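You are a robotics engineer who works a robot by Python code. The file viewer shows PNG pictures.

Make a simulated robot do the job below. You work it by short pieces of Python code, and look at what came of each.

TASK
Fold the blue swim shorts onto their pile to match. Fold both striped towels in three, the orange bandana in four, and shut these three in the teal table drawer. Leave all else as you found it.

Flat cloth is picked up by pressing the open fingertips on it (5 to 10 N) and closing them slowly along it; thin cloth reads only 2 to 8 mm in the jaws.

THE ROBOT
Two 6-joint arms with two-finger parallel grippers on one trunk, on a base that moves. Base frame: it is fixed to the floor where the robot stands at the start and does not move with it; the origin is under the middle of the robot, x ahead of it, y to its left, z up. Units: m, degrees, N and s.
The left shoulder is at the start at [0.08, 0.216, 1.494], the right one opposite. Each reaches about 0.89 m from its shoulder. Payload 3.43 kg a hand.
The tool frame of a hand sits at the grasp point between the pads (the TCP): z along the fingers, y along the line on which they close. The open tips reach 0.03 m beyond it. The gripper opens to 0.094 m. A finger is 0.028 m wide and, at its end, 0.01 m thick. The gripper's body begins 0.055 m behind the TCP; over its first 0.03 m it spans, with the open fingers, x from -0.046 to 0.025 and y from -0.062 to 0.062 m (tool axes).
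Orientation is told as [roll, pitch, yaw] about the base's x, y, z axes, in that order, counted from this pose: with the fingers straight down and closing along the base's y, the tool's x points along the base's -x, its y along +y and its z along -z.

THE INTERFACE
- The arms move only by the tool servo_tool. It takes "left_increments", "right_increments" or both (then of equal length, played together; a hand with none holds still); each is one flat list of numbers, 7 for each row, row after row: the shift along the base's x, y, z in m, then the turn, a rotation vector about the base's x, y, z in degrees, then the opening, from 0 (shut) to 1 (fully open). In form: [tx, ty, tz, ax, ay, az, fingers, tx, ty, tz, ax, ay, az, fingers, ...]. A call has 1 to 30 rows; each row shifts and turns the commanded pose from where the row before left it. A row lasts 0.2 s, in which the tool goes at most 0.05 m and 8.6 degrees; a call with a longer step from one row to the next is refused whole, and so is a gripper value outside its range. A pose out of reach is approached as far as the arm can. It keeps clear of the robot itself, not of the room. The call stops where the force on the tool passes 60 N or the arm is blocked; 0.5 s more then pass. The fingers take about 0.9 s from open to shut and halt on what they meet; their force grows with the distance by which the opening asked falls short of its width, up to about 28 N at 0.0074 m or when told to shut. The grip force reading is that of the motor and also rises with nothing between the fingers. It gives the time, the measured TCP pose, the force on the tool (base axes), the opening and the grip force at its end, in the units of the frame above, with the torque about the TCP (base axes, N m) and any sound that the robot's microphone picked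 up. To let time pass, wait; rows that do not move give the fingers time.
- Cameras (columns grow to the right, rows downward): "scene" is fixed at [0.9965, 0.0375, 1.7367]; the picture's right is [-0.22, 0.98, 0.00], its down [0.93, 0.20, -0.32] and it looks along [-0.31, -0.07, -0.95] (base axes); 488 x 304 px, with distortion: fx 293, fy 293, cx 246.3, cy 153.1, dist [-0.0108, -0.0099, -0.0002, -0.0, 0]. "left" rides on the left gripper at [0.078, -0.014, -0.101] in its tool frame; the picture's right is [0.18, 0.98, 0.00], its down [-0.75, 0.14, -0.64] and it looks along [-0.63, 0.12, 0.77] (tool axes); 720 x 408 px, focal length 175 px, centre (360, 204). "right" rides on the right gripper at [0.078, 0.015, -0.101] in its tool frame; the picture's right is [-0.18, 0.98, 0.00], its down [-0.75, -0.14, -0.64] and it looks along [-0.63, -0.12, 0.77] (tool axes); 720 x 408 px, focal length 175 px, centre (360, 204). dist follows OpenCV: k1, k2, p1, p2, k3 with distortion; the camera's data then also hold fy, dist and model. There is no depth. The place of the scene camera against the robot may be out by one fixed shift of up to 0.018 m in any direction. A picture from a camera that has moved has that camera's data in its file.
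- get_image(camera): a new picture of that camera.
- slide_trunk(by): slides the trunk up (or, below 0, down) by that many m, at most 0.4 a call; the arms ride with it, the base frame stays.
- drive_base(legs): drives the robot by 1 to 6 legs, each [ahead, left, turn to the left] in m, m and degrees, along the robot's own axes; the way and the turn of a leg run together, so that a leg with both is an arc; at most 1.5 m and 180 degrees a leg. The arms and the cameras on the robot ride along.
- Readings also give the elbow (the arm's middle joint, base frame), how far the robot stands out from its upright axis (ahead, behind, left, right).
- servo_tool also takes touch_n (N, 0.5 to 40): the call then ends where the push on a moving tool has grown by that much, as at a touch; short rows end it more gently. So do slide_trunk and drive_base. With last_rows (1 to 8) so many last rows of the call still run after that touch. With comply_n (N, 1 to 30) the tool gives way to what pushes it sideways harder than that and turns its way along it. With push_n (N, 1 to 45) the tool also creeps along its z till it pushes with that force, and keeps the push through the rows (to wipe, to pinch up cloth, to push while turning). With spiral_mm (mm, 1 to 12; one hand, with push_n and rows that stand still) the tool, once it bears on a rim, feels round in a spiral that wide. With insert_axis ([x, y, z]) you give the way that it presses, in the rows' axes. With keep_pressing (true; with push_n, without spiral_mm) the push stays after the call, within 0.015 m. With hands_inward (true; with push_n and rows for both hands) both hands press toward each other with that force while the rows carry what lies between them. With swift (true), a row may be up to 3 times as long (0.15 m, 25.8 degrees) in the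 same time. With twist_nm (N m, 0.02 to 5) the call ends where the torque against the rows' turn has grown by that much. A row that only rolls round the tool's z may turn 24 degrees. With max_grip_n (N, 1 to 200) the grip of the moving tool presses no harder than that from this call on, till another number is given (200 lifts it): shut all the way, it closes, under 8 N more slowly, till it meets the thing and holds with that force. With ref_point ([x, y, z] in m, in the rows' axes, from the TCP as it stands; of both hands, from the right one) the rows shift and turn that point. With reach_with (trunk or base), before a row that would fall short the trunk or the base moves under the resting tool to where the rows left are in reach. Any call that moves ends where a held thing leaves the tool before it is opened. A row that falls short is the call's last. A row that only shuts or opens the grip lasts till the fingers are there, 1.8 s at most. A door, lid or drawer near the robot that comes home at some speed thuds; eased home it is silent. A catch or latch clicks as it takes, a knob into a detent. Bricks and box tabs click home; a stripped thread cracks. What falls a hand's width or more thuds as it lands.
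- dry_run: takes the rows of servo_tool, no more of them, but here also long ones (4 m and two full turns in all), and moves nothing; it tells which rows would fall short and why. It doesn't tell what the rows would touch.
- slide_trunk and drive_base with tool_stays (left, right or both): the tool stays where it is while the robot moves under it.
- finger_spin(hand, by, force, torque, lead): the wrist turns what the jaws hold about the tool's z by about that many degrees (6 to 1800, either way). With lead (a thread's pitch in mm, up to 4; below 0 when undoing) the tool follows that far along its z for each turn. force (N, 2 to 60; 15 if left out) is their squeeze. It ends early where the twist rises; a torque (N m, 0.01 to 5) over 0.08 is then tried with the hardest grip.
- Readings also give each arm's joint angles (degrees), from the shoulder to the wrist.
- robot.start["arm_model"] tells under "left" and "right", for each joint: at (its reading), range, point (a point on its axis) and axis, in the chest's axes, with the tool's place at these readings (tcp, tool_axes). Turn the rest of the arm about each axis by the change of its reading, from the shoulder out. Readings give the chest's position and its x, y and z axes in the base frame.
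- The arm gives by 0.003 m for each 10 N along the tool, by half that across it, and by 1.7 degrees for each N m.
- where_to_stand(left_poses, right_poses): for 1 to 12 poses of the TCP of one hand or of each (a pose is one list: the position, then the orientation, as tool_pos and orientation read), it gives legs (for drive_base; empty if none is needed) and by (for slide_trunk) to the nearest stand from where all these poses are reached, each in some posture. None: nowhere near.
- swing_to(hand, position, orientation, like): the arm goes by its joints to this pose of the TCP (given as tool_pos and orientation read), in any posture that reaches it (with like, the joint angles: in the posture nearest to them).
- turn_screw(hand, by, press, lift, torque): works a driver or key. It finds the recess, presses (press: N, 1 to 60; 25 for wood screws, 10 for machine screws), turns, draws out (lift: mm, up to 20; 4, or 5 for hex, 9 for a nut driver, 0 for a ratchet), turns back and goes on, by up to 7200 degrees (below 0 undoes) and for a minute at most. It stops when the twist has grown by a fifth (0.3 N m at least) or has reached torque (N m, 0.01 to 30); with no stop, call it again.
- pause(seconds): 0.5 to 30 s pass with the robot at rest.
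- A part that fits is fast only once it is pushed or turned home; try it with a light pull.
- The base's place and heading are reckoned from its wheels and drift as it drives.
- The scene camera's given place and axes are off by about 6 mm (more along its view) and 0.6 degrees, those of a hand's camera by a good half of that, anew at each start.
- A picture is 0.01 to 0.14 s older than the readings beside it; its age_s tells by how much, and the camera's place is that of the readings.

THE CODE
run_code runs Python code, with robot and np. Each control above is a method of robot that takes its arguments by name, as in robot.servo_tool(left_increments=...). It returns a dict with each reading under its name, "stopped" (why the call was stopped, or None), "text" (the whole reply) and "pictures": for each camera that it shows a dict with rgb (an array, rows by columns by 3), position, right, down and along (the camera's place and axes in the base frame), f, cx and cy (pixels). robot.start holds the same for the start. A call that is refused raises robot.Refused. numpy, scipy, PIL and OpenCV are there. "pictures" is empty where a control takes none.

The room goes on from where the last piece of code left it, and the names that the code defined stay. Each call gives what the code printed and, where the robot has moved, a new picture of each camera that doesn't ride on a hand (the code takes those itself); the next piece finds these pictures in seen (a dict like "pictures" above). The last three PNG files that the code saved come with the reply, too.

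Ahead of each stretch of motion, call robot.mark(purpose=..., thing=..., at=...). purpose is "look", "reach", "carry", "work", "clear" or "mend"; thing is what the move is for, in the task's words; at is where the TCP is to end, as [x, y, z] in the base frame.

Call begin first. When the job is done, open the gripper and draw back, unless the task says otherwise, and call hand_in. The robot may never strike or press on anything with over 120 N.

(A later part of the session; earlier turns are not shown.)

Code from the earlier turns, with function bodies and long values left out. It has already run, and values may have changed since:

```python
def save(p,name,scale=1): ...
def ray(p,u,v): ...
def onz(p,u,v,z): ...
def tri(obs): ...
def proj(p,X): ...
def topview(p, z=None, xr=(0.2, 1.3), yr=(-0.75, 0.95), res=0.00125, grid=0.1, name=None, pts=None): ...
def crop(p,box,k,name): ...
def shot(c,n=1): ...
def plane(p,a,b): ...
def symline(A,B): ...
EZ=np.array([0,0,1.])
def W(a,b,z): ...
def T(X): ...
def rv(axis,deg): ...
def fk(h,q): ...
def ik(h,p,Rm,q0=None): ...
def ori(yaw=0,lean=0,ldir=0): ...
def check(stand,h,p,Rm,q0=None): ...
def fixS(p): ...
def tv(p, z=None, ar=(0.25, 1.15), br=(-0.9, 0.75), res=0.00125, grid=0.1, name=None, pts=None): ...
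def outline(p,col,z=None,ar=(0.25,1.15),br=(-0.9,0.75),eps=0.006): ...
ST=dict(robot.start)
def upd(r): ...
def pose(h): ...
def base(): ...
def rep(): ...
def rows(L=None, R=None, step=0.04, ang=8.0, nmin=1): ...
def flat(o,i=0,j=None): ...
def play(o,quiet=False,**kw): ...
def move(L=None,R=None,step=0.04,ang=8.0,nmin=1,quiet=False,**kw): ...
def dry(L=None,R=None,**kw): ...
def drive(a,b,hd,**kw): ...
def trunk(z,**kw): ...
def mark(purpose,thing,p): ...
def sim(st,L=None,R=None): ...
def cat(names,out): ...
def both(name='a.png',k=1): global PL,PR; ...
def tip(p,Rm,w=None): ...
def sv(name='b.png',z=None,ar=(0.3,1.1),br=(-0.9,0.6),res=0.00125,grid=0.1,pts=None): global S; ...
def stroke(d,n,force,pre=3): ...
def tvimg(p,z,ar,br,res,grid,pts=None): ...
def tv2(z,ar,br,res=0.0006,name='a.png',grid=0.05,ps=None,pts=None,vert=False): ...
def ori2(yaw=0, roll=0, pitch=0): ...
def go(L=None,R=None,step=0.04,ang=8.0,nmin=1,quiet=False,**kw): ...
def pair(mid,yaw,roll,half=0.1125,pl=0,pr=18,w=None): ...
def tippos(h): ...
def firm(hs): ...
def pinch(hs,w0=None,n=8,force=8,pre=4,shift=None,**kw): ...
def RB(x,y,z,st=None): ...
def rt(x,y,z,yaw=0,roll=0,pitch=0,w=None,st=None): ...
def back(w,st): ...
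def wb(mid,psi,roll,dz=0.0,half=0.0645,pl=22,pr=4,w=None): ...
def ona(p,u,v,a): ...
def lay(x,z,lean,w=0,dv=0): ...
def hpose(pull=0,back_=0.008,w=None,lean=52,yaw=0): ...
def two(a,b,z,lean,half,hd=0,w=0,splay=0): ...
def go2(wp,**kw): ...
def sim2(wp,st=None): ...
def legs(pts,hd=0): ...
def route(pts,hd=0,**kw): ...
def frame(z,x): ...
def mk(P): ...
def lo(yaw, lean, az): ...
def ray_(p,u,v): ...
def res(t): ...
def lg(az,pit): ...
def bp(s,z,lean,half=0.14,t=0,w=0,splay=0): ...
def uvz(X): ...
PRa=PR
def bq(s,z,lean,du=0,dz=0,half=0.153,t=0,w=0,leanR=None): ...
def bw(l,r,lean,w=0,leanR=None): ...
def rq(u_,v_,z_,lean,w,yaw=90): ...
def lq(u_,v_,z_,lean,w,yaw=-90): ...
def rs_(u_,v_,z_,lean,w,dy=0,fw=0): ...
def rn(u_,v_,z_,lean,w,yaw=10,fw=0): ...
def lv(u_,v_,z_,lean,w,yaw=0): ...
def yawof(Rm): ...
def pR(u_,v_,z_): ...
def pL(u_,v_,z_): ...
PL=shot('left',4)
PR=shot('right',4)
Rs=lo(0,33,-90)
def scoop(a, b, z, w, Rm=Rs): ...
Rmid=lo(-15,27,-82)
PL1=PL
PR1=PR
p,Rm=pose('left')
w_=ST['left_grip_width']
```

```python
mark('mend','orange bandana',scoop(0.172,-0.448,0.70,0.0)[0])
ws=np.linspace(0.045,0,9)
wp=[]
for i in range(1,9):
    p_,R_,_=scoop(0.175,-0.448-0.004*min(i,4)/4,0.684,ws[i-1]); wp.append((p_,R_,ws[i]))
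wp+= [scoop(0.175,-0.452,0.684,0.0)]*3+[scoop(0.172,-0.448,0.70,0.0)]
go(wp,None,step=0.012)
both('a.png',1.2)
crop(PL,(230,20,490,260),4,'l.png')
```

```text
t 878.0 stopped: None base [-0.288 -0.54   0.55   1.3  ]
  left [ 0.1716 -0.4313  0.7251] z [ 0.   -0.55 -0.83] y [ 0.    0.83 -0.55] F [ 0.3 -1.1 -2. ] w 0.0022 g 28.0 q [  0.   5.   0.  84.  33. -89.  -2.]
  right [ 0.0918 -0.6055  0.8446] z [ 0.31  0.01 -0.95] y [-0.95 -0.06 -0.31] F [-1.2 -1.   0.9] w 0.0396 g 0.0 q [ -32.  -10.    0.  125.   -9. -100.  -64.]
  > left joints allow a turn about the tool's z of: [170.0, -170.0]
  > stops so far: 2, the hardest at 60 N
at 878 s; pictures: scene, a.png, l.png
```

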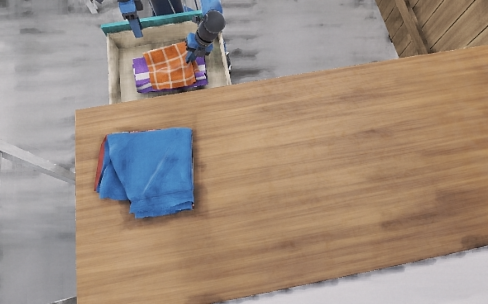

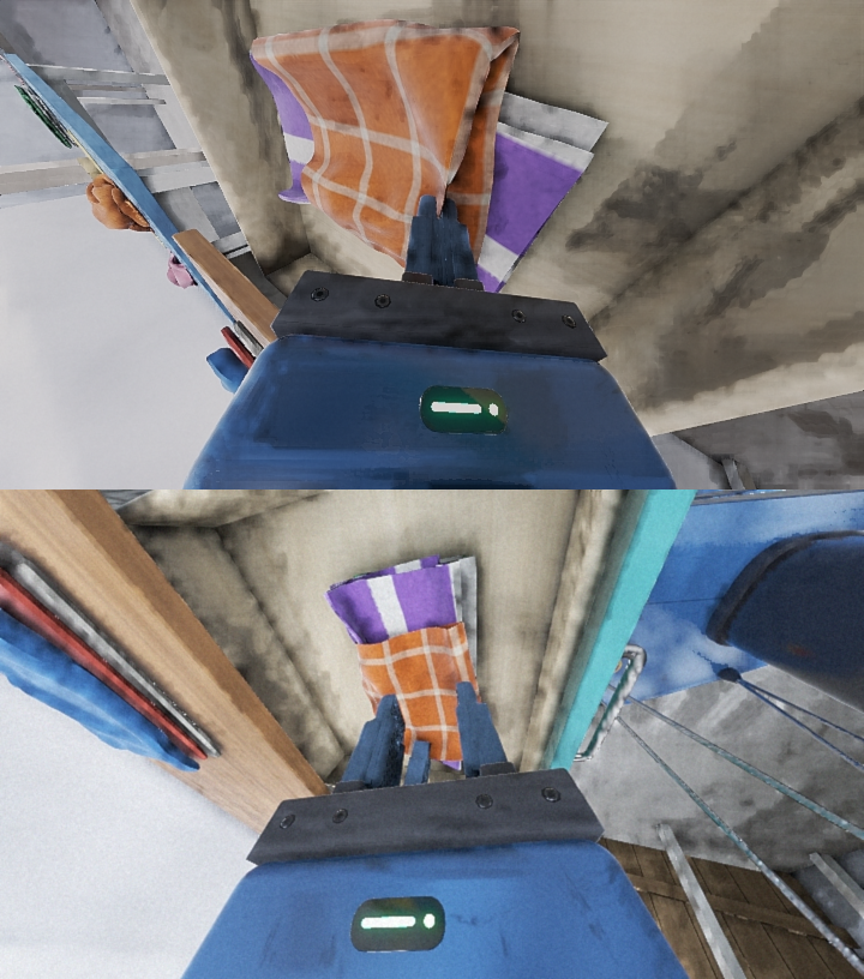

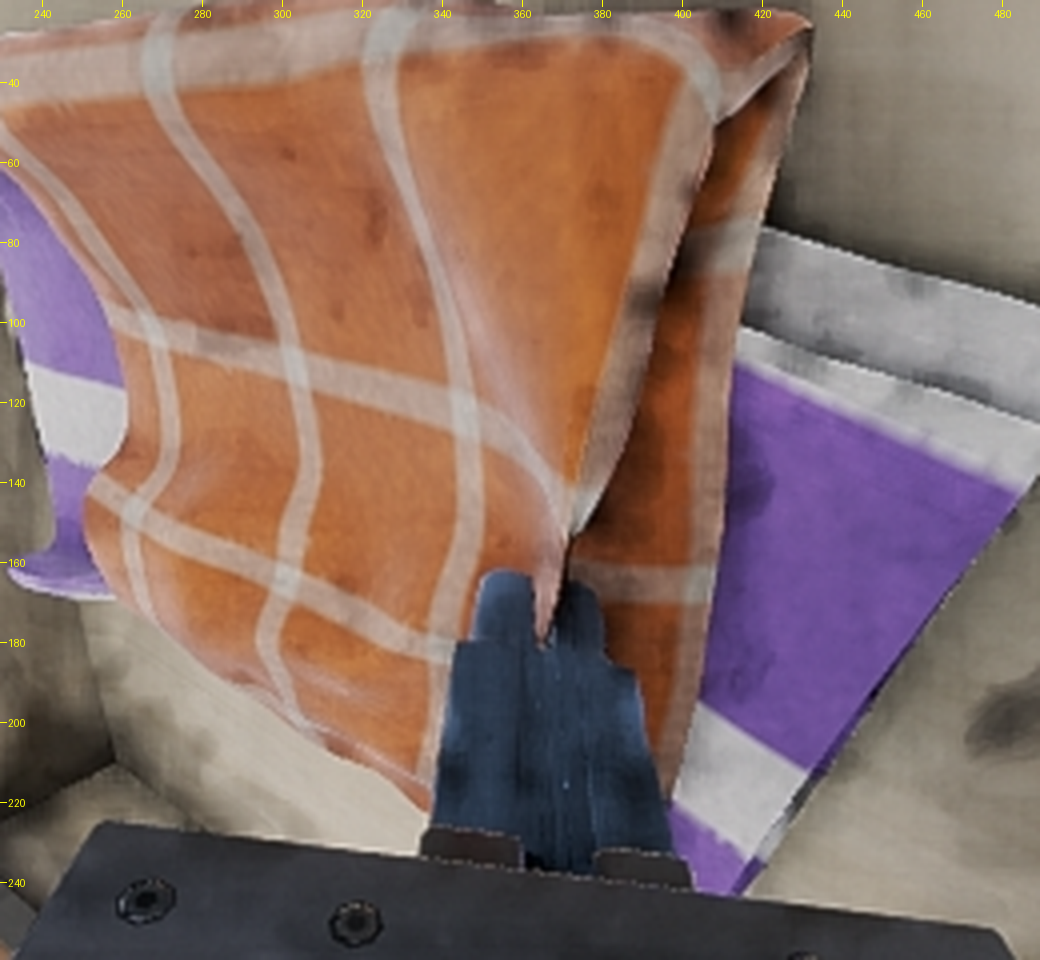

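```python
R2=rv(EZ,11)@Rs
mark('mend','orange bandana',scoop(0.125,-0.437,0.714,0.0,R2)[0])
go([scoop(0.155,-0.438,0.714,0.0,rv(EZ,5)@Rs),scoop(0.125,-0.437,0.714,0.0,R2)],None,step=0.008)
both('a.png',1.2)
crop(PL,(210,0,490,260),4,'l.png')
S=shot('scene',6); crop(S,(122,25,217,105),11,'s.png')
```

```text
t 880.1 stopped: None base [-0.288 -0.54   0.55   1.3  ]
  left [ 0.1224 -0.421   0.7395] z [ 0.11 -0.53 -0.84] y [-0.16  0.83 -0.54] F [ 1.  -1.  -0.6] w 0.0022 g 28.1 q [  2.  -7.   0.  99.  32. -87.   8.]
  right [ 0.0917 -0.6056  0.8447] z [ 0.31  0.01 -0.95] y [-0.95 -0.06 -0.31] F [-1.2 -1.   1. ] w 0.0396 g 0.1 q [ -32.  -10.    0.  125.   -9. -100.  -64.]
  > left joints allow a turn about the tool's z of: [180.0, -160.0]
  > stops so far: 2, the hardest at 60 N
at 880 s; pictures: scene, a.png, l.png, s.png
```

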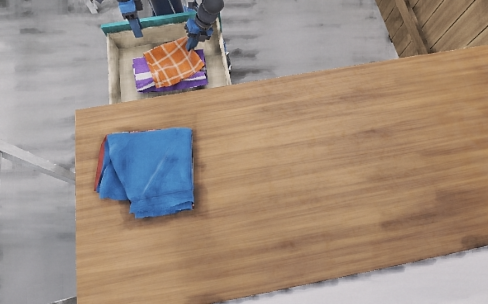

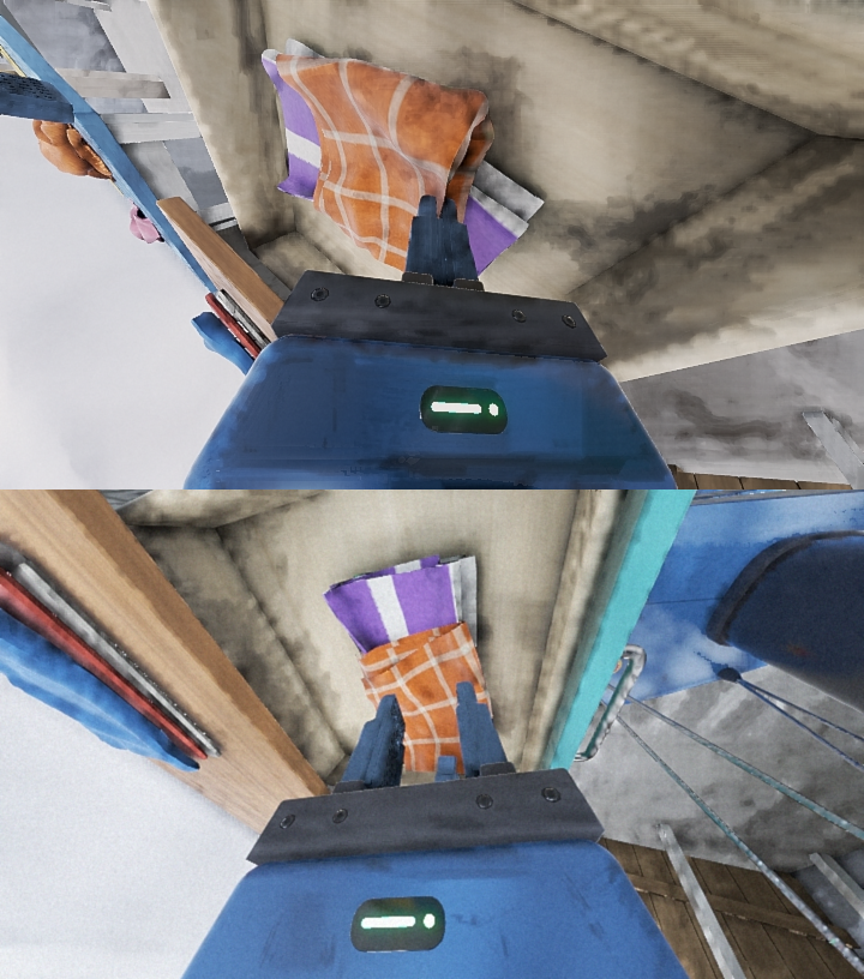

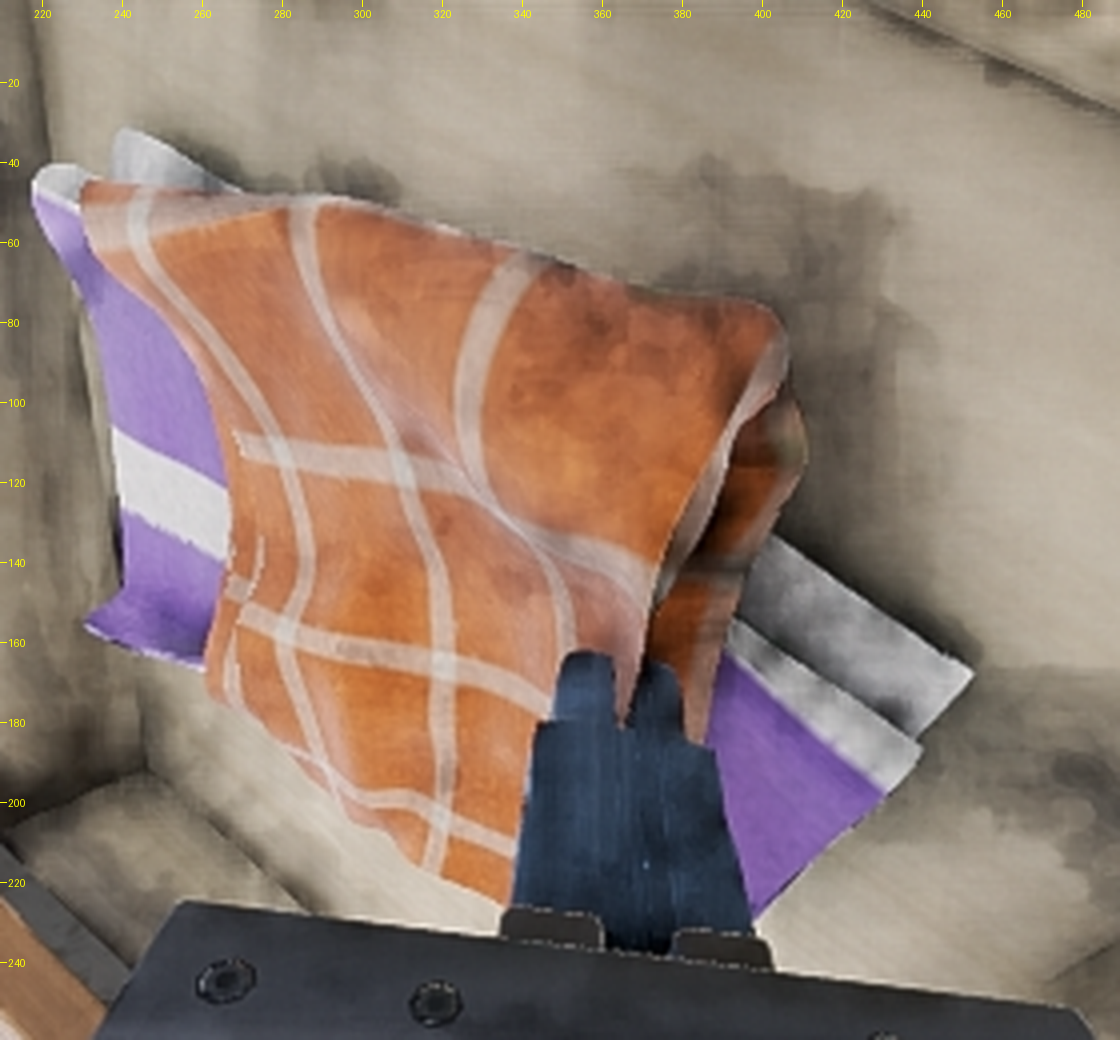

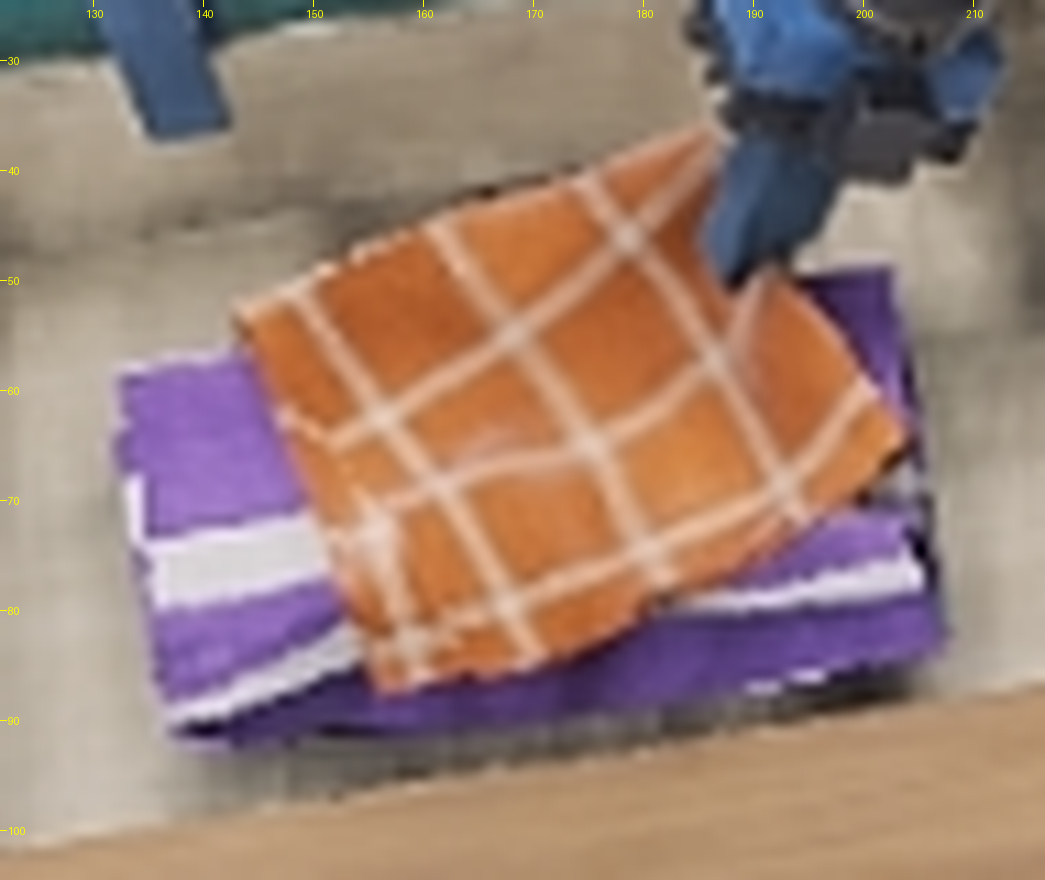

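```python
SF=fixS(S)
for nm,(u,v,z) in {'low far R':(156,87.5,0.69),'up far R':(163.5,86,0.693),'up far L':(203.7,64.5,0.705),'low far L (old)':(199,70.5,0.69),'up C4 S3':(167.5,79.5,0.69),'low C4 S3':(158.5,83,0.69),'up C4 S2':(161.5,68.5,0.69),'low C4 S2':(156,73,0.69),'up C4 S1':(156.5,62.5,0.685),'up C2 S3':(192.7,69,0.69),'up C3 S3':(180.5,74.5,0.69),'near R':(143,53,0.70)}.items():
    print(nm,T(onz(SF,u,v,z)).round(3))
crop(PR,(255,35,425,245),5,'r.png')
```

```text
low far R [ 0.263 -0.588  0.69 ]
up far R [ 0.263 -0.556  0.693]
up far L [ 0.2   -0.381  0.705]
low far L (old) [ 0.214 -0.405  0.69 ]
up C4 S3 [ 0.234 -0.538  0.69 ]
low C4 S3 [ 0.244 -0.576  0.69 ]
up C4 S2 [ 0.176 -0.558  0.69 ]
low C4 S2 [ 0.194 -0.582  0.69 ]
up C4 S1 [ 0.139 -0.577  0.685]
up C2 S3 [ 0.202 -0.43   0.69 ]
up C3 S3 [ 0.22  -0.483  0.69 ]
near R [ 0.093 -0.626  0.7  ]
at 880 s; pictures: r.png
```

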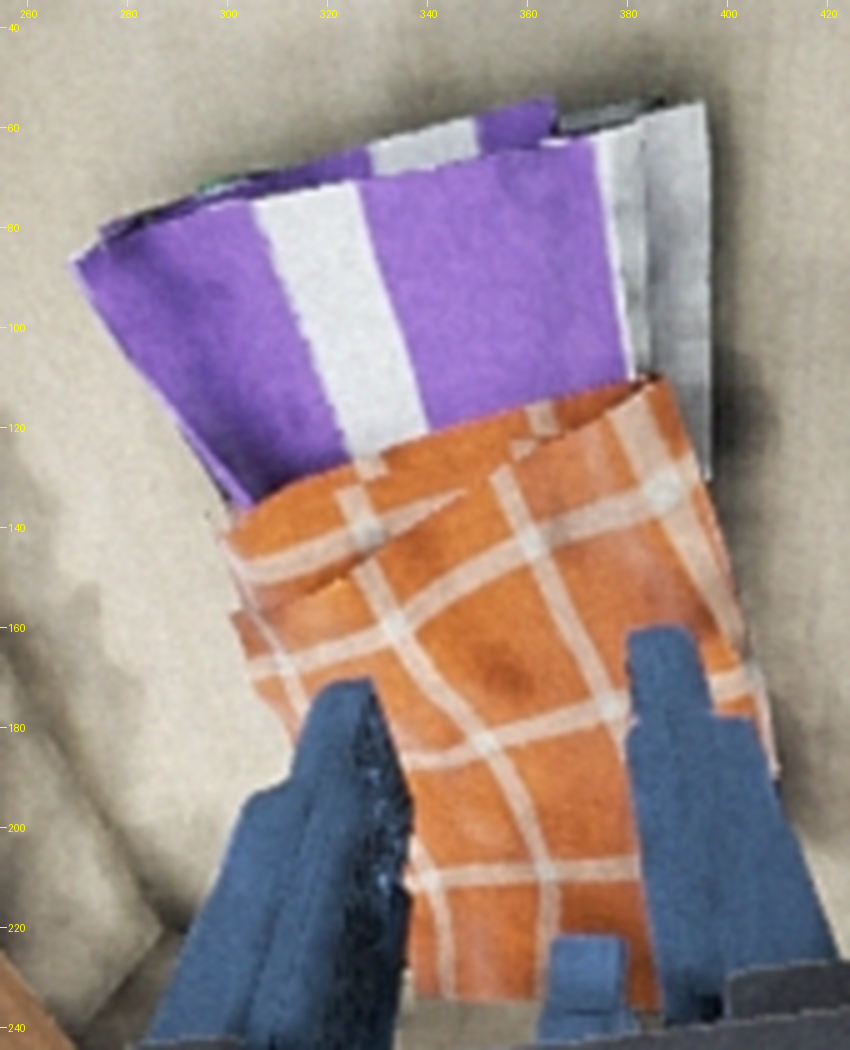

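```python
R3=rv(EZ,2)@Rs
mark('mend','orange bandana',scoop(0.143,-0.456,0.698,0.0,R3)[0])
go([scoop(0.136,-0.447,0.706,0.0,rv(EZ,6)@Rs),scoop(0.143,-0.456,0.698,0.0,R3)],None,step=0.006)
both('a.png',1.2)
crop(PL,(210,0,490,260),4,'l.png')
S=shot('scene',6); crop(S,(122,25,217,105),11,'s.png')
```

```text
t 881.6 stopped: None base [-0.288 -0.54   0.55   1.3  ]
  left [ 0.1424 -0.4395  0.7235] z [ 0.02 -0.54 -0.84] y [-0.03  0.84 -0.54] F [ 0.9 -1.6 -0.1] w 0.0022 g 27.6 q [ -1.  -0.   0.  90.  33. -88.   2.]
  right [ 0.0919 -0.6055  0.8446] z [ 0.31  0.01 -0.95] y [-0.95 -0.06 -0.31] F [-1.2 -1.   0.9] w 0.0396 g 0.0 q [ -32.  -10.    0.  125.   -9. -100.  -64.]
  > left joints allow a turn about the tool's z of: [170.0, -170.0]
  > stops so far: 2, the hardest at 60 N
at 882 s; pictures: scene, a.png, l.png, s.png
```

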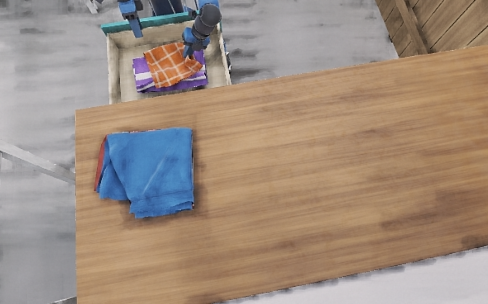

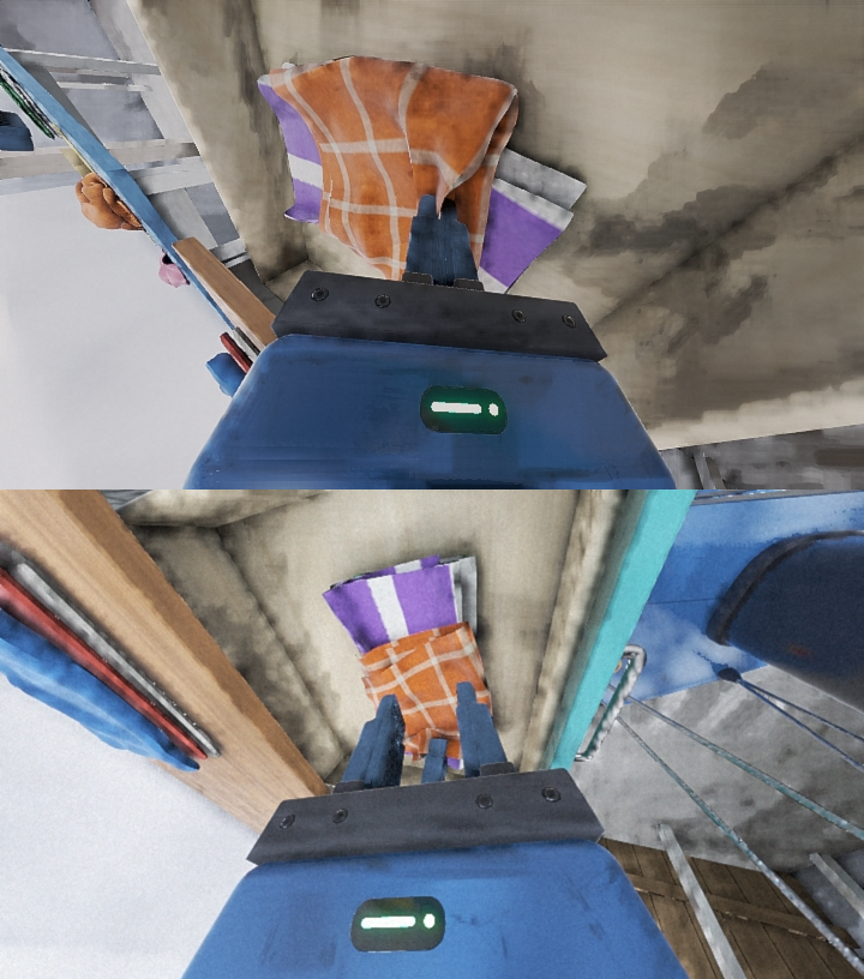

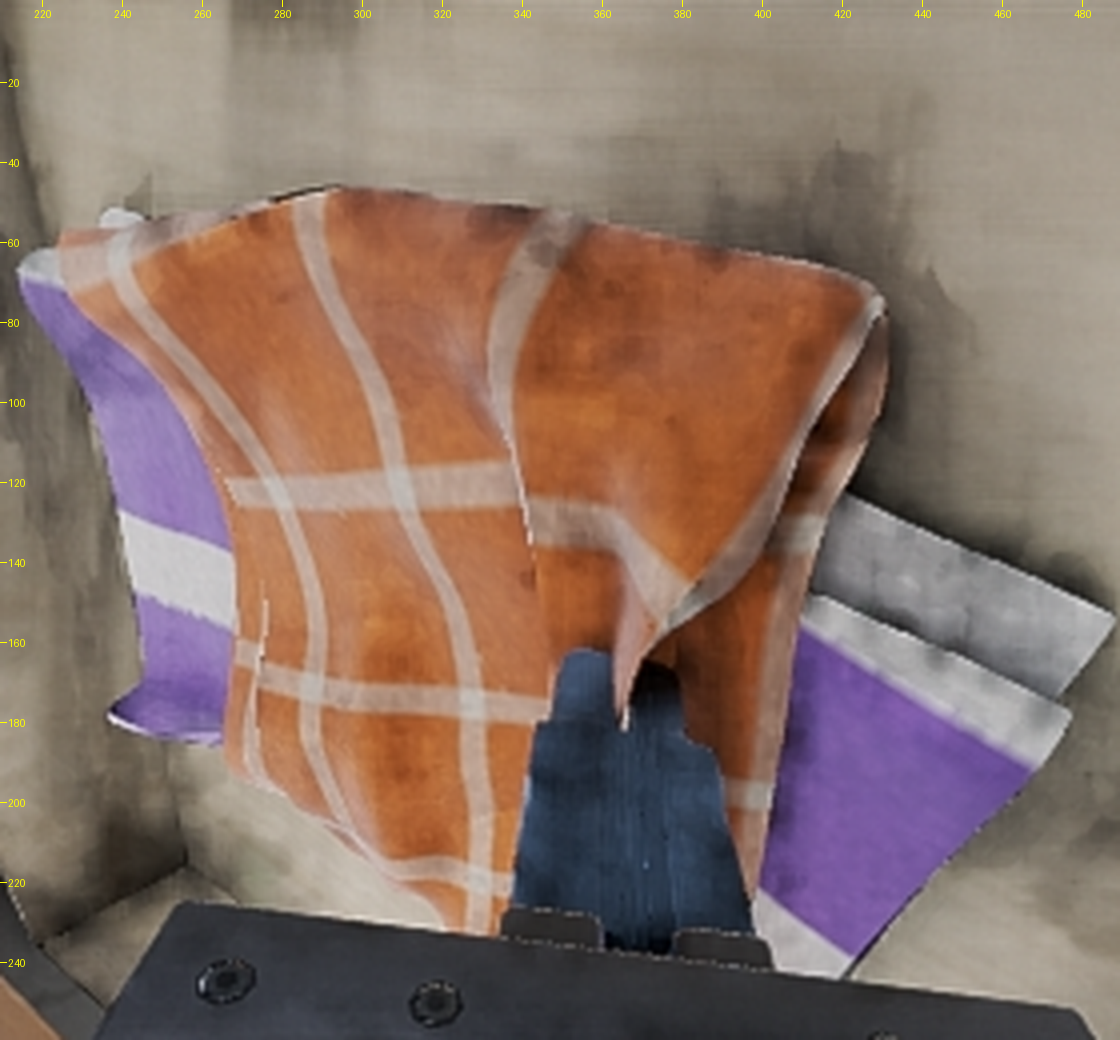

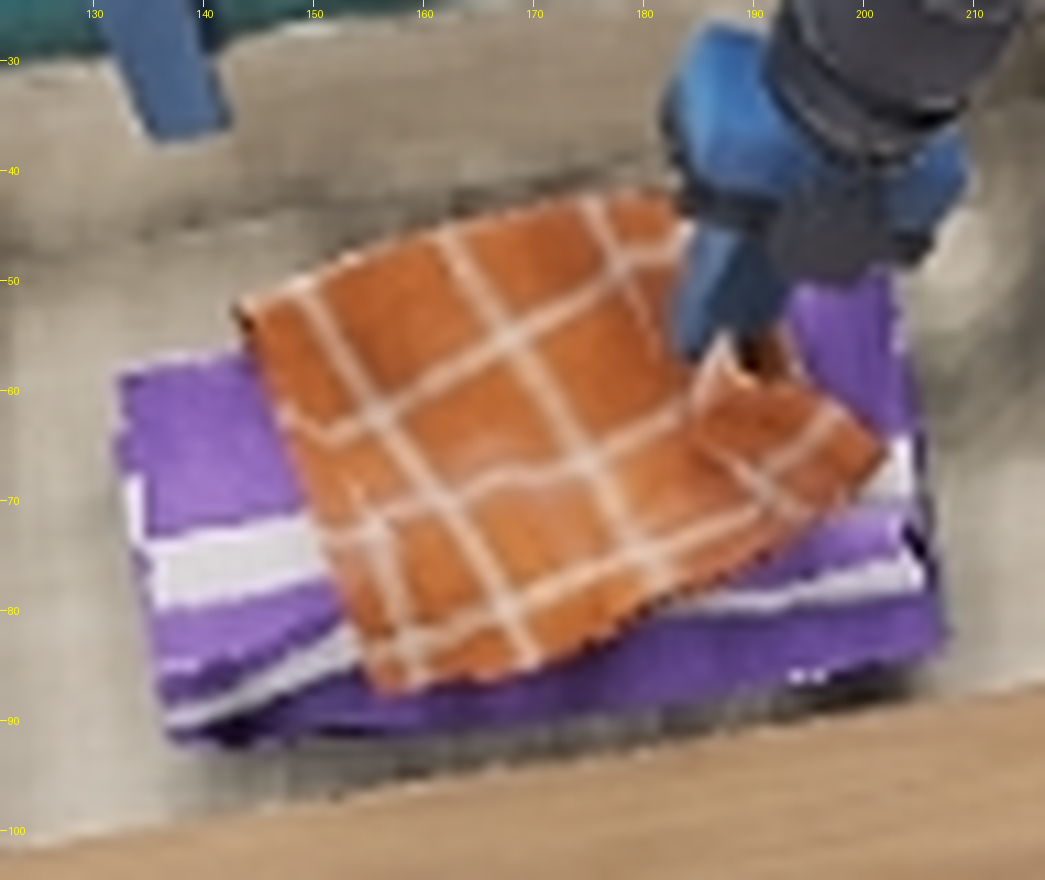

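```python
R4=rv(EZ,9)@Rs
mark('clear','orange bandana',scoop(0.135,-0.405,0.745,0.035,R4)[0])
p0=scoop(0.134,-0.436,0.70,0.0,R4)
wp=[scoop(0.137,-0.446,0.70,0.0,rv(EZ,6)@Rs),p0,(p0[0],R4,0.012),scoop(0.134,-0.432,0.697,0.025,R4),scoop(0.134,-0.425,0.697,0.035,R4),scoop(0.134,-0.412,0.70,0.035,R4),scoop(0.134,-0.405,0.715,0.035,R4),scoop(0.135,-0.405,0.745,0.035,R4)]
go(wp,None,step=0.01)
both('a.png',1.2)
crop(PL,(190,20,470,260),4,'l.png')
S=shot('scene',6); crop(S,(122,25,217,105),11,'s.png')
```

```text
t 885.1 stopped: None base [-0.288 -0.54   0.55   1.3  ]
  left [ 0.1348 -0.4033  0.7793] z [ 0.08 -0.54 -0.84] y [-0.13  0.83 -0.54] F [-0.9 -0.2 -2.8] w 0.0349 g 0.1 q [  5.  -4.   0. 103.  33. -96.   8.]
  right [ 0.0917 -0.6056  0.8446] z [ 0.31  0.01 -0.95] y [-0.95 -0.06 -0.31] F [-1.1 -0.9  0.9] w 0.0396 g 0.0 q [ -32.  -10.    0.  125.   -9. -100.  -64.]
  > left joints allow a turn about the tool's z of: [180.0, -160.0]
  > stops so far: 2, the hardest at 60 N
at 885 s; pictures: scene, a.png, l.png, s.png
```

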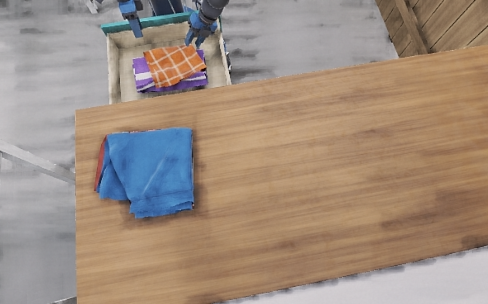

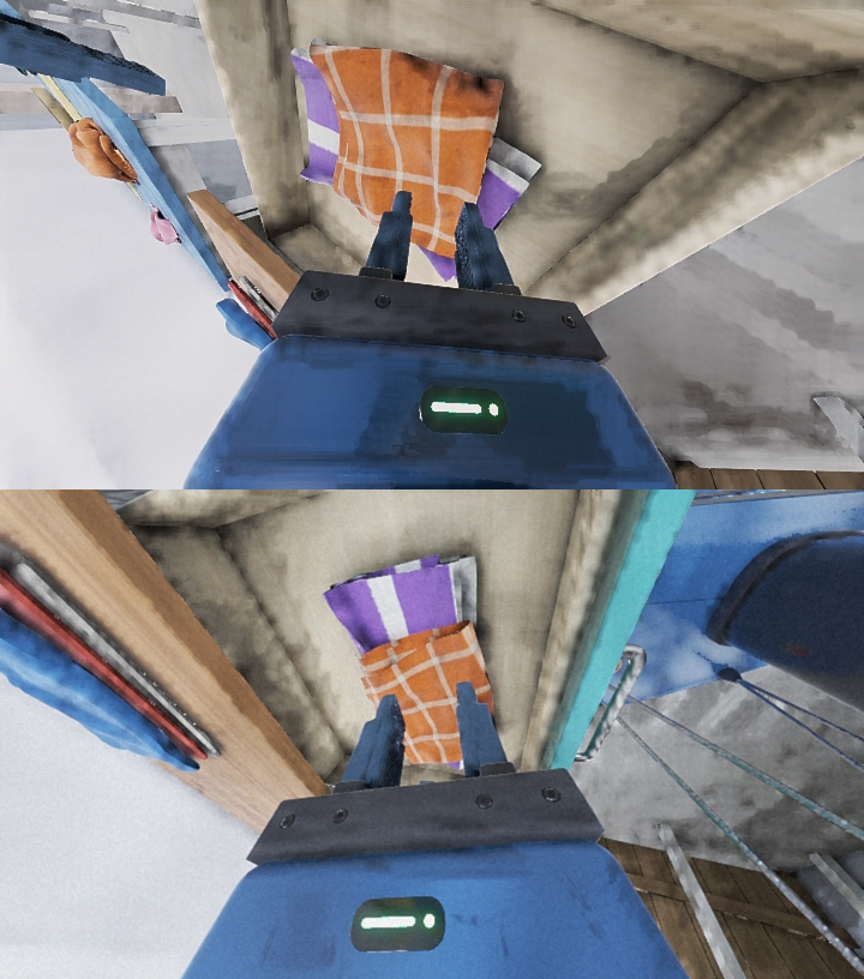

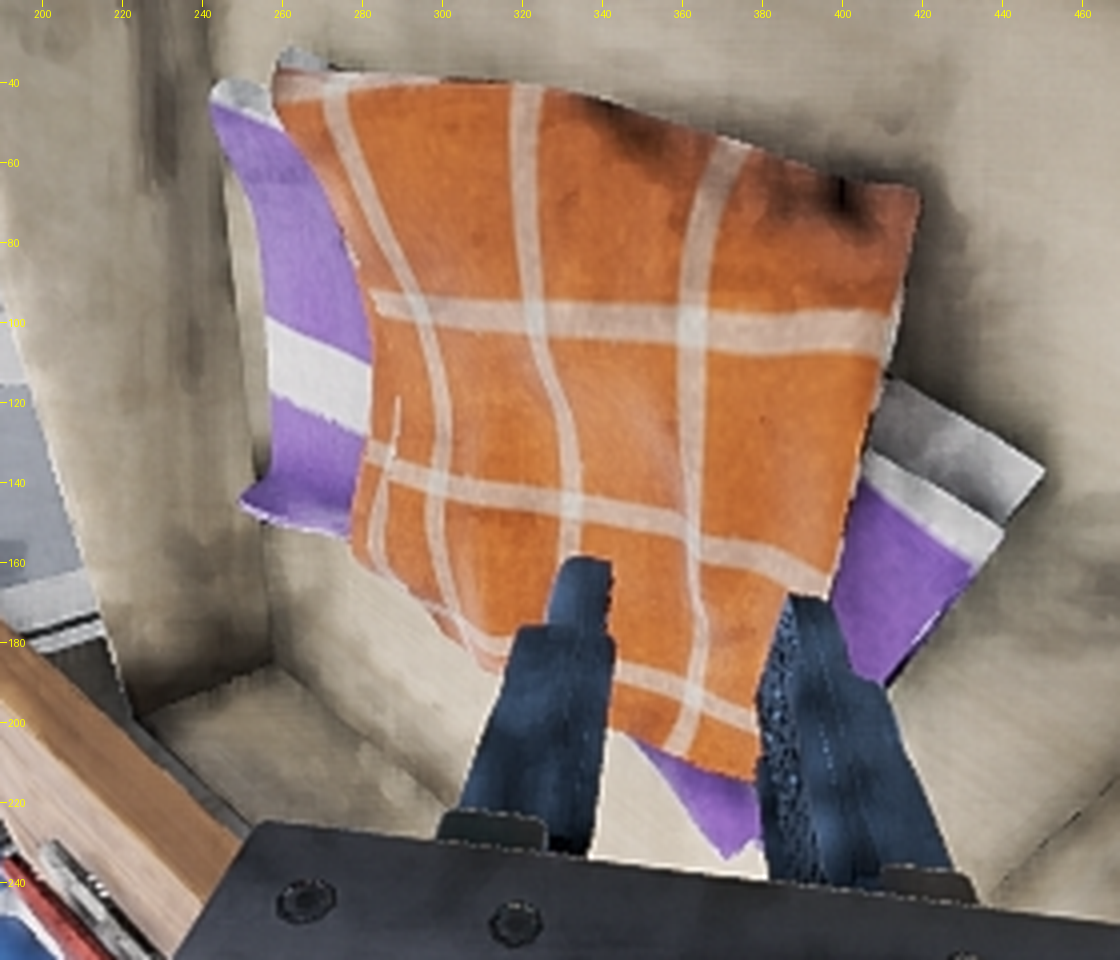

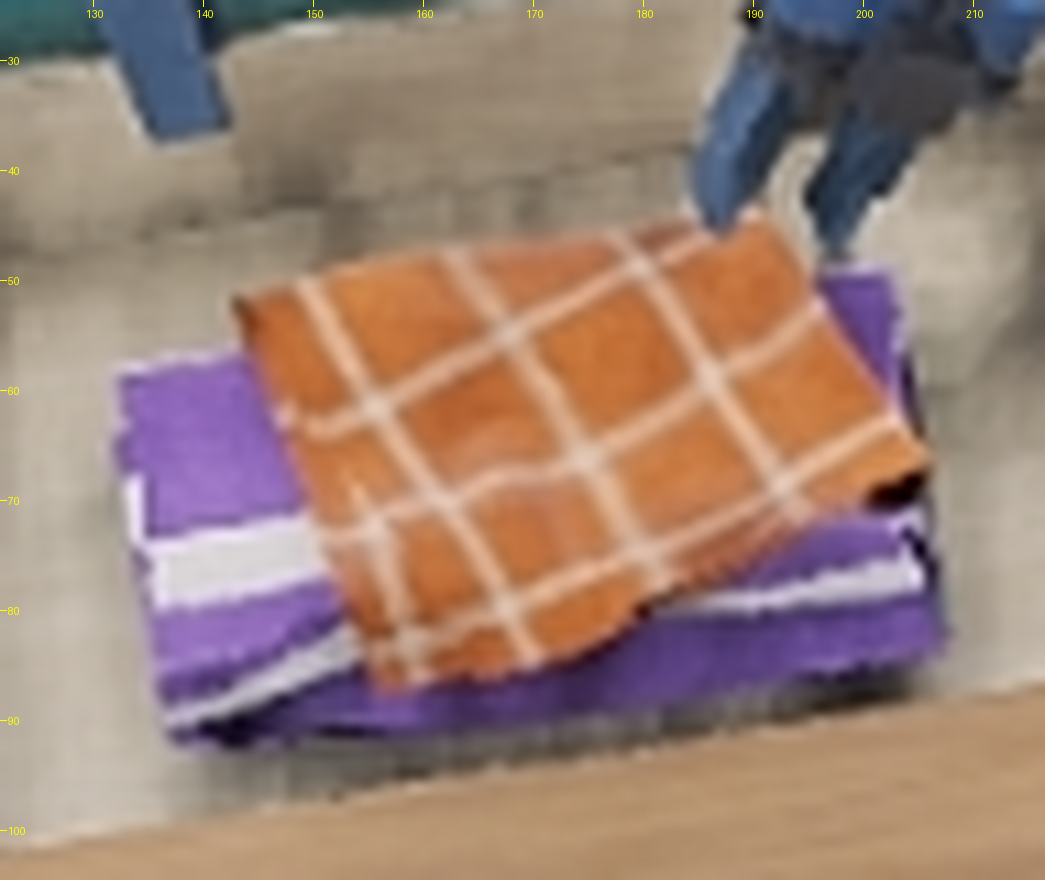

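```python
print(ST['text'])
def pp(a,z,lean,b=-0.545,w=0): return tip((a,b,z),ori2(90,-lean,0),w)
for tr in (1.30,1.38):
  st=base().copy(); st[3]=tr
  for b_ in(-0.55,-0.63):
    print('trunk',tr,'b',b_)
    sim(st,R=[pp(-0.02,0.81,8,b_),pp(-0.045,0.79,10,b_),pp(-0.04,0.745,12,b_),pp(0.1,0.742,28,b_),pp(0.25,0.738,45,b_),pp(0.378,0.735,52,b_)])
# locate the front's outer face and handle from the hand pictures taken at the release
for nm,P_,pts in(('L',PL1,[(335,0),(370,180),(398,358),(383,0),(400,180),(421,360)]),('R',PR1,[(920,660),(850,830),(762,1020),(868,655),(800,850),(738,1020)])):
    for u,v in pts:
        v2=v/1.6-(408 if nm=='R' else 0); print(nm,(u,v),T(onz(P_,u/1.6,v2,0.77)).round(3))
```

```text
time_s: 885.1
left_tool_pos: [0.2803, -0.3198, 0.7793]
left_orientation: [-33.0, 0.2, 31.5]
left_contact_force: [-0.8, -0.5, -2.8]
left_wrist_torque: [-0.06, -0.19, 0.05]
left_grip_width: 0.0349
left_finger_force: 0.1
left_joint angles: [5.0, -3.7, 0.0, 103.1, 33.1, -96.4, 7.8]
left_elbow: [-0.058, -0.377, 0.936]
right_tool_pos: [0.3188, -0.523, 0.8446]
right_orientation: [-17.9, 0.4, 116.5]
right_contact_force: [-0.7, -1.3, 0.9]
right_wrist_torque: [0.23, -0.09, -0.14]
right_grip_width: 0.0396
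right_finger_force: 0.0
right_joint angles: [-31.5, -9.5, 0.0, 125.0, -8.9, -99.7, -64.3]
right_elbow: [0.088, -0.798, 0.937]
left joints allow a turn about the tool's z of: [180.0, -160.0]
trunk travel left (down, up): [-0.632, 0.208]
robot x, y, heading: [-0.0565, -0.6089, 23.3]
stands out: [0.47, 0.38, 0.38, 0.37]
chest position: [-0.0575, -0.6127, 1.3]
chest axes: [[0.9171, 0.3987, -0.0001], [-0.3987, 0.9171, 0.0], [0.0001, 0.0, 1.0]]
stops so far: 2, the hardest at 60 N
trunk 1.3 b -0.55
right [-0.024 -0.55   0.84 ] [ -53.  -13.    0.  129.   -7. -111.  -39.] err 0.0 elbow [-0.23 -0.79  0.94]
right [-0.05 -0.55  0.82] [ -59.  -17.    0.  128.   -9. -106.  -33.] err 0.0 elbow [-0.24 -0.82  0.94]
right [-0.046 -0.55   0.774] [-60. -19.   0. 121. -10. -96. -31.] err 0.0 elbow [-0.25 -0.83  0.95]
right [ 0.086 -0.55   0.768] [-46. -12.   0. 110. -20. -79. -43.] err 0.0 elbow [-0.23 -0.78  0.94]
right [ 0.229 -0.55   0.759] [-35.  -0.   0.  91. -30. -55. -45.] err 0.0 elbow [-0.18 -0.73  0.94]
right [ 0.354 -0.55   0.753] [-27.  17.   0.  65. -36. -38. -43.] err 0.0 elbow [-0.08 -0.69  0.96]
trunk 1.3 b -0.63
right [-0.024 -0.63   0.84 ] [ -39.  -23.    0.  136.   -5. -107.  -53.] err 0.0 elbow [-0.29 -0.82  0.95]
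right [-0.05 -0.63  0.82] [ -46.  -29.    0.  136.   -7. -100.  -46.] err 0.0 elbow [-0.3  -0.86  0.96]
right [-0.046 -0.63   0.774] [-46. -30.   0. 128.  -9. -90. -44.] err 0.0 elbow [-0.31 -0.86  0.97]
right [ 0.086 -0.63   0.768] [-32. -20.   0. 117. -15. -74. -56.] err 0.0 elbow [-0.28 -0.8   0.95]
right [ 0.229 -0.63   0.759] [-23.  -6.   0.  97. -21. -50. -59.] err 0.0 elbow [-0.21 -0.76  0.94]
right [ 0.354 -0.63   0.753] [-17.  11.   0.  73. -24. -35. -59.] err 0.0 elbow [-0.1  -0.72  0.95]
trunk 1.38 b -0.55
right [-0.024 -0.55   0.84 ] [-53. -16.   0. 116.  -6. -96. -38.] err 0.0 elbow [-0.24 -0.81  1.02]
right [-0.05 -0.55  0.82] [-59. -19.   0. 115.  -9. -91. -31.] err 0.0 elbow [-0.25 -0.83  1.03]
right [-0.046 -0.55   0.774] [-60. -19.   0. 106. -11. -82. -29.] err 0.0 elbow [-0.25 -0.82  1.02]
right [ 0.086 -0.55   0.768] [-46. -11.   0.  95. -22. -66. -38.] err 0.0 elbow [-0.23 -0.78  1.02]
right [ 0.229 -0.55   0.759] [-35.   3.   0.  72. -37. -42. -34.] err 0.0 elbow [-0.16 -0.72  1.02]
right [ 0.354 -0.55   0.753] [-27.  26.   0.  34. -63. -24. -12.] err 0.0 elbow [-0.04 -0.67  1.07]
trunk 1.38 b -0.63
right [-0.024 -0.63   0.84 ] [-39. -25.   0. 123.  -5. -91. -51.] err 0.0 elbow [-0.3  -0.83  1.04]
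right [-0.05 -0.63  0.82] [-46. -29.   0. 122.  -7. -85. -44.] err 0.0 elbow [-0.31 -0.86  1.05]
right [-0.046 -0.63   0.774] [-46. -29.   0. 113.  -9. -76. -42.] err 0.0 elbow [-0.3  -0.86  1.04]
right [ 0.086 -0.63   0.768] [-32. -18.   0. 101. -17. -60. -52.] err 0.0 elbow [-0.27 -0.8   1.02]
right [ 0.229 -0.63   0.759] [-23.  -3.   0.  79. -28. -37. -50.] err 0.0 elbow [-0.19 -0.75  1.02]
right [ 0.354 -0.63   0.753] [-17.  18.   0.  48. -44. -20. -37.] err 0.0 elbow [-0.07 -0.71  1.05]
L (335, 0) [-0.012 -0.385  0.77 ]
L (370, 180) [-0.012 -0.447  0.77 ]
L (398, 358) [-0.015 -0.577  0.77 ]
L (383, 0) [ 0.004 -0.381  0.77 ]
L (400, 180) [ 0.002 -0.444  0.77 ]
L (421, 360) [ 0.   -0.58  0.77]
R (920, 660) [-0.014 -0.691  0.77 ]
R (850, 830) [-0.016 -0.64   0.77 ]
R (762, 1020) [-0.017 -0.512  0.77 ]
R (868, 655) [ 0.001 -0.695  0.77 ]
R (800, 850) [-0.    -0.632  0.77 ]
R (738, 1020) [-0.002 -0.509  0.77 ]
at 885 s; pictures: none, as the robot has not moved
```

```python
Lrest=tip((0.12,-0.375,0.875),lo(5,25,-75),0.05)
mark('reach','teal table drawer',pp(-0.04,0.745,14)[0])
Rw=[pp(0.03,0.812,14,-0.575,0.01),pp(-0.025,0.805,10,-0.553,0),pp(-0.044,0.785,11,-0.545),pp(-0.043,0.755,13,-0.54),pp(-0.035,0.744,15,-0.538)]
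Lw=[tip((0.13,-0.40,0.82),lo(8,30,-80),0.04),Lrest]
go(Lw,Rw,step=0.025)
PRa=shot('right'); save(PRa,'r.png',1.5)
```

```text
Traceback (most recent call last):
  File "code252", line 5, in <module>
    go(Lw,Rw,step=0.025)
    ~~^^^^^^^^^^^^^^^^^^
  File "code34", line 10, in go
    if 'every row is in reach' not in t: raise RuntimeError('not moved: '+t)
                                         ^^^^^^^^^^^^^^^^^^^^^^^^^^^^^^^^^^^
RuntimeError: not moved: left hand would fall short: row 7 (row 7: joint 5 at its end (1 is at the shoulder); short by 0.017 m and 2.0 degrees; the last pose is in reach with the trunk moved by 0.05 m; with reach_with the robot looks for a place from which the rows are in reach)
at 885 s; pictures: scene
```

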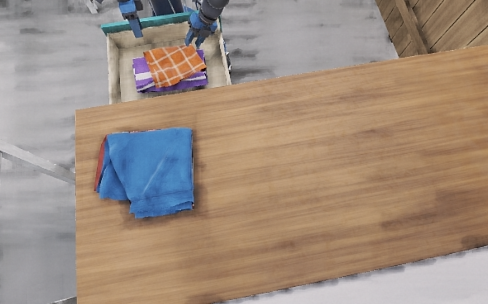

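```python
Lrest=tip((0.135,-0.375,0.865),lo(5,32,-40),0.05)
Lw=[tip((0.135,-0.40,0.82),lo(8,30,-65),0.04),Lrest]
go(Lw,Rw,step=0.025)
PRa=shot('right'); save(PRa,'r.png',1.5)
```

```text
t 888.0 stopped: None base [-0.288 -0.54   0.55   1.3  ]
  left [ 0.1222 -0.3653  0.8904] z [ 0.41 -0.34 -0.85] y [-0.    0.93 -0.37] F [-0.2  0.1 -0.5] w 0.05 g 0.1 q [  6. -12.   0. 132.  23. -96.   5.]
  right [-0.0427 -0.5387  0.7736] z [ 0.25  0.01 -0.97] y [-0.97  0.   -0.25] F [ 0.5 -0.2  2.1] w 0.0 g 21.2 q [-62. -18.   0. 119. -13. -94. -29.]
  > left joints allow a turn about the tool's z of: [170.0, -160.0]
  > right joints allow a turn about the tool's z of: [200.0, -140.0]
  > stops so far: 2, the hardest at 60 N
at 888 s; pictures: scene, r.png
```

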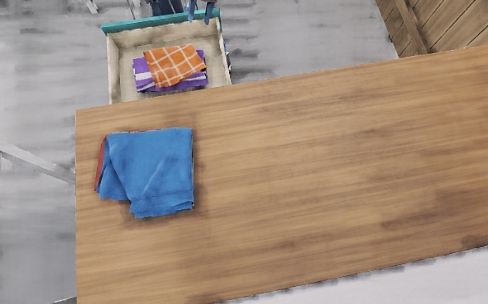

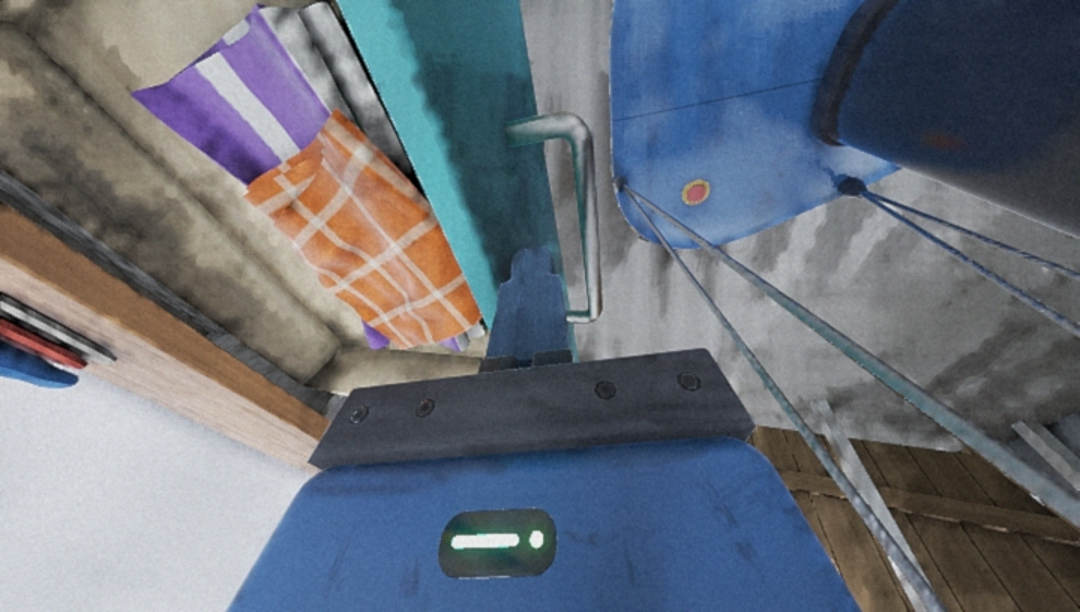

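```python
mark('work','teal table drawer',pp(0.37,0.742,52,-0.538)[0])
aa=[-0.03,-0.025,-0.02,-0.012,0.0]+list(np.arange(0.018,0.31,0.0205))+[0.32,0.33,0.336]
wp=[pp(a_,0.743,float(np.interp(a_,[-0.035,0.1,0.25,0.33],[15,30,46,52])),-0.538) for a_ in aa]
print(len(wp))
r=go(None,wp,step=0.03)
both('a.png',1.3)
```

```text
23
t 893.0 stopped: None base [-0.288 -0.54   0.55   1.3  ]
  left [ 0.1219 -0.3646  0.8903] z [ 0.41 -0.34 -0.85] y [-0.    0.93 -0.37] F [0.  0.  0.2] w 0.05 g 0.0 q [  6. -12.   0. 132.  23. -96.   5.]
  right [ 0.3097 -0.5365  0.7588] z [ 0.79 -0.   -0.62] y [-0.62 -0.01 -0.79] F [-9.7  2.4 -3.2] w 0.0 g 22.0 q [-31.  11.   0.  74. -37. -44. -41.]
  > right joints allow a turn about the tool's z of: [210.0, -130.0]
  > stops so far: 2, the hardest at 60 N
at 893 s; pictures: scene, a.png
```

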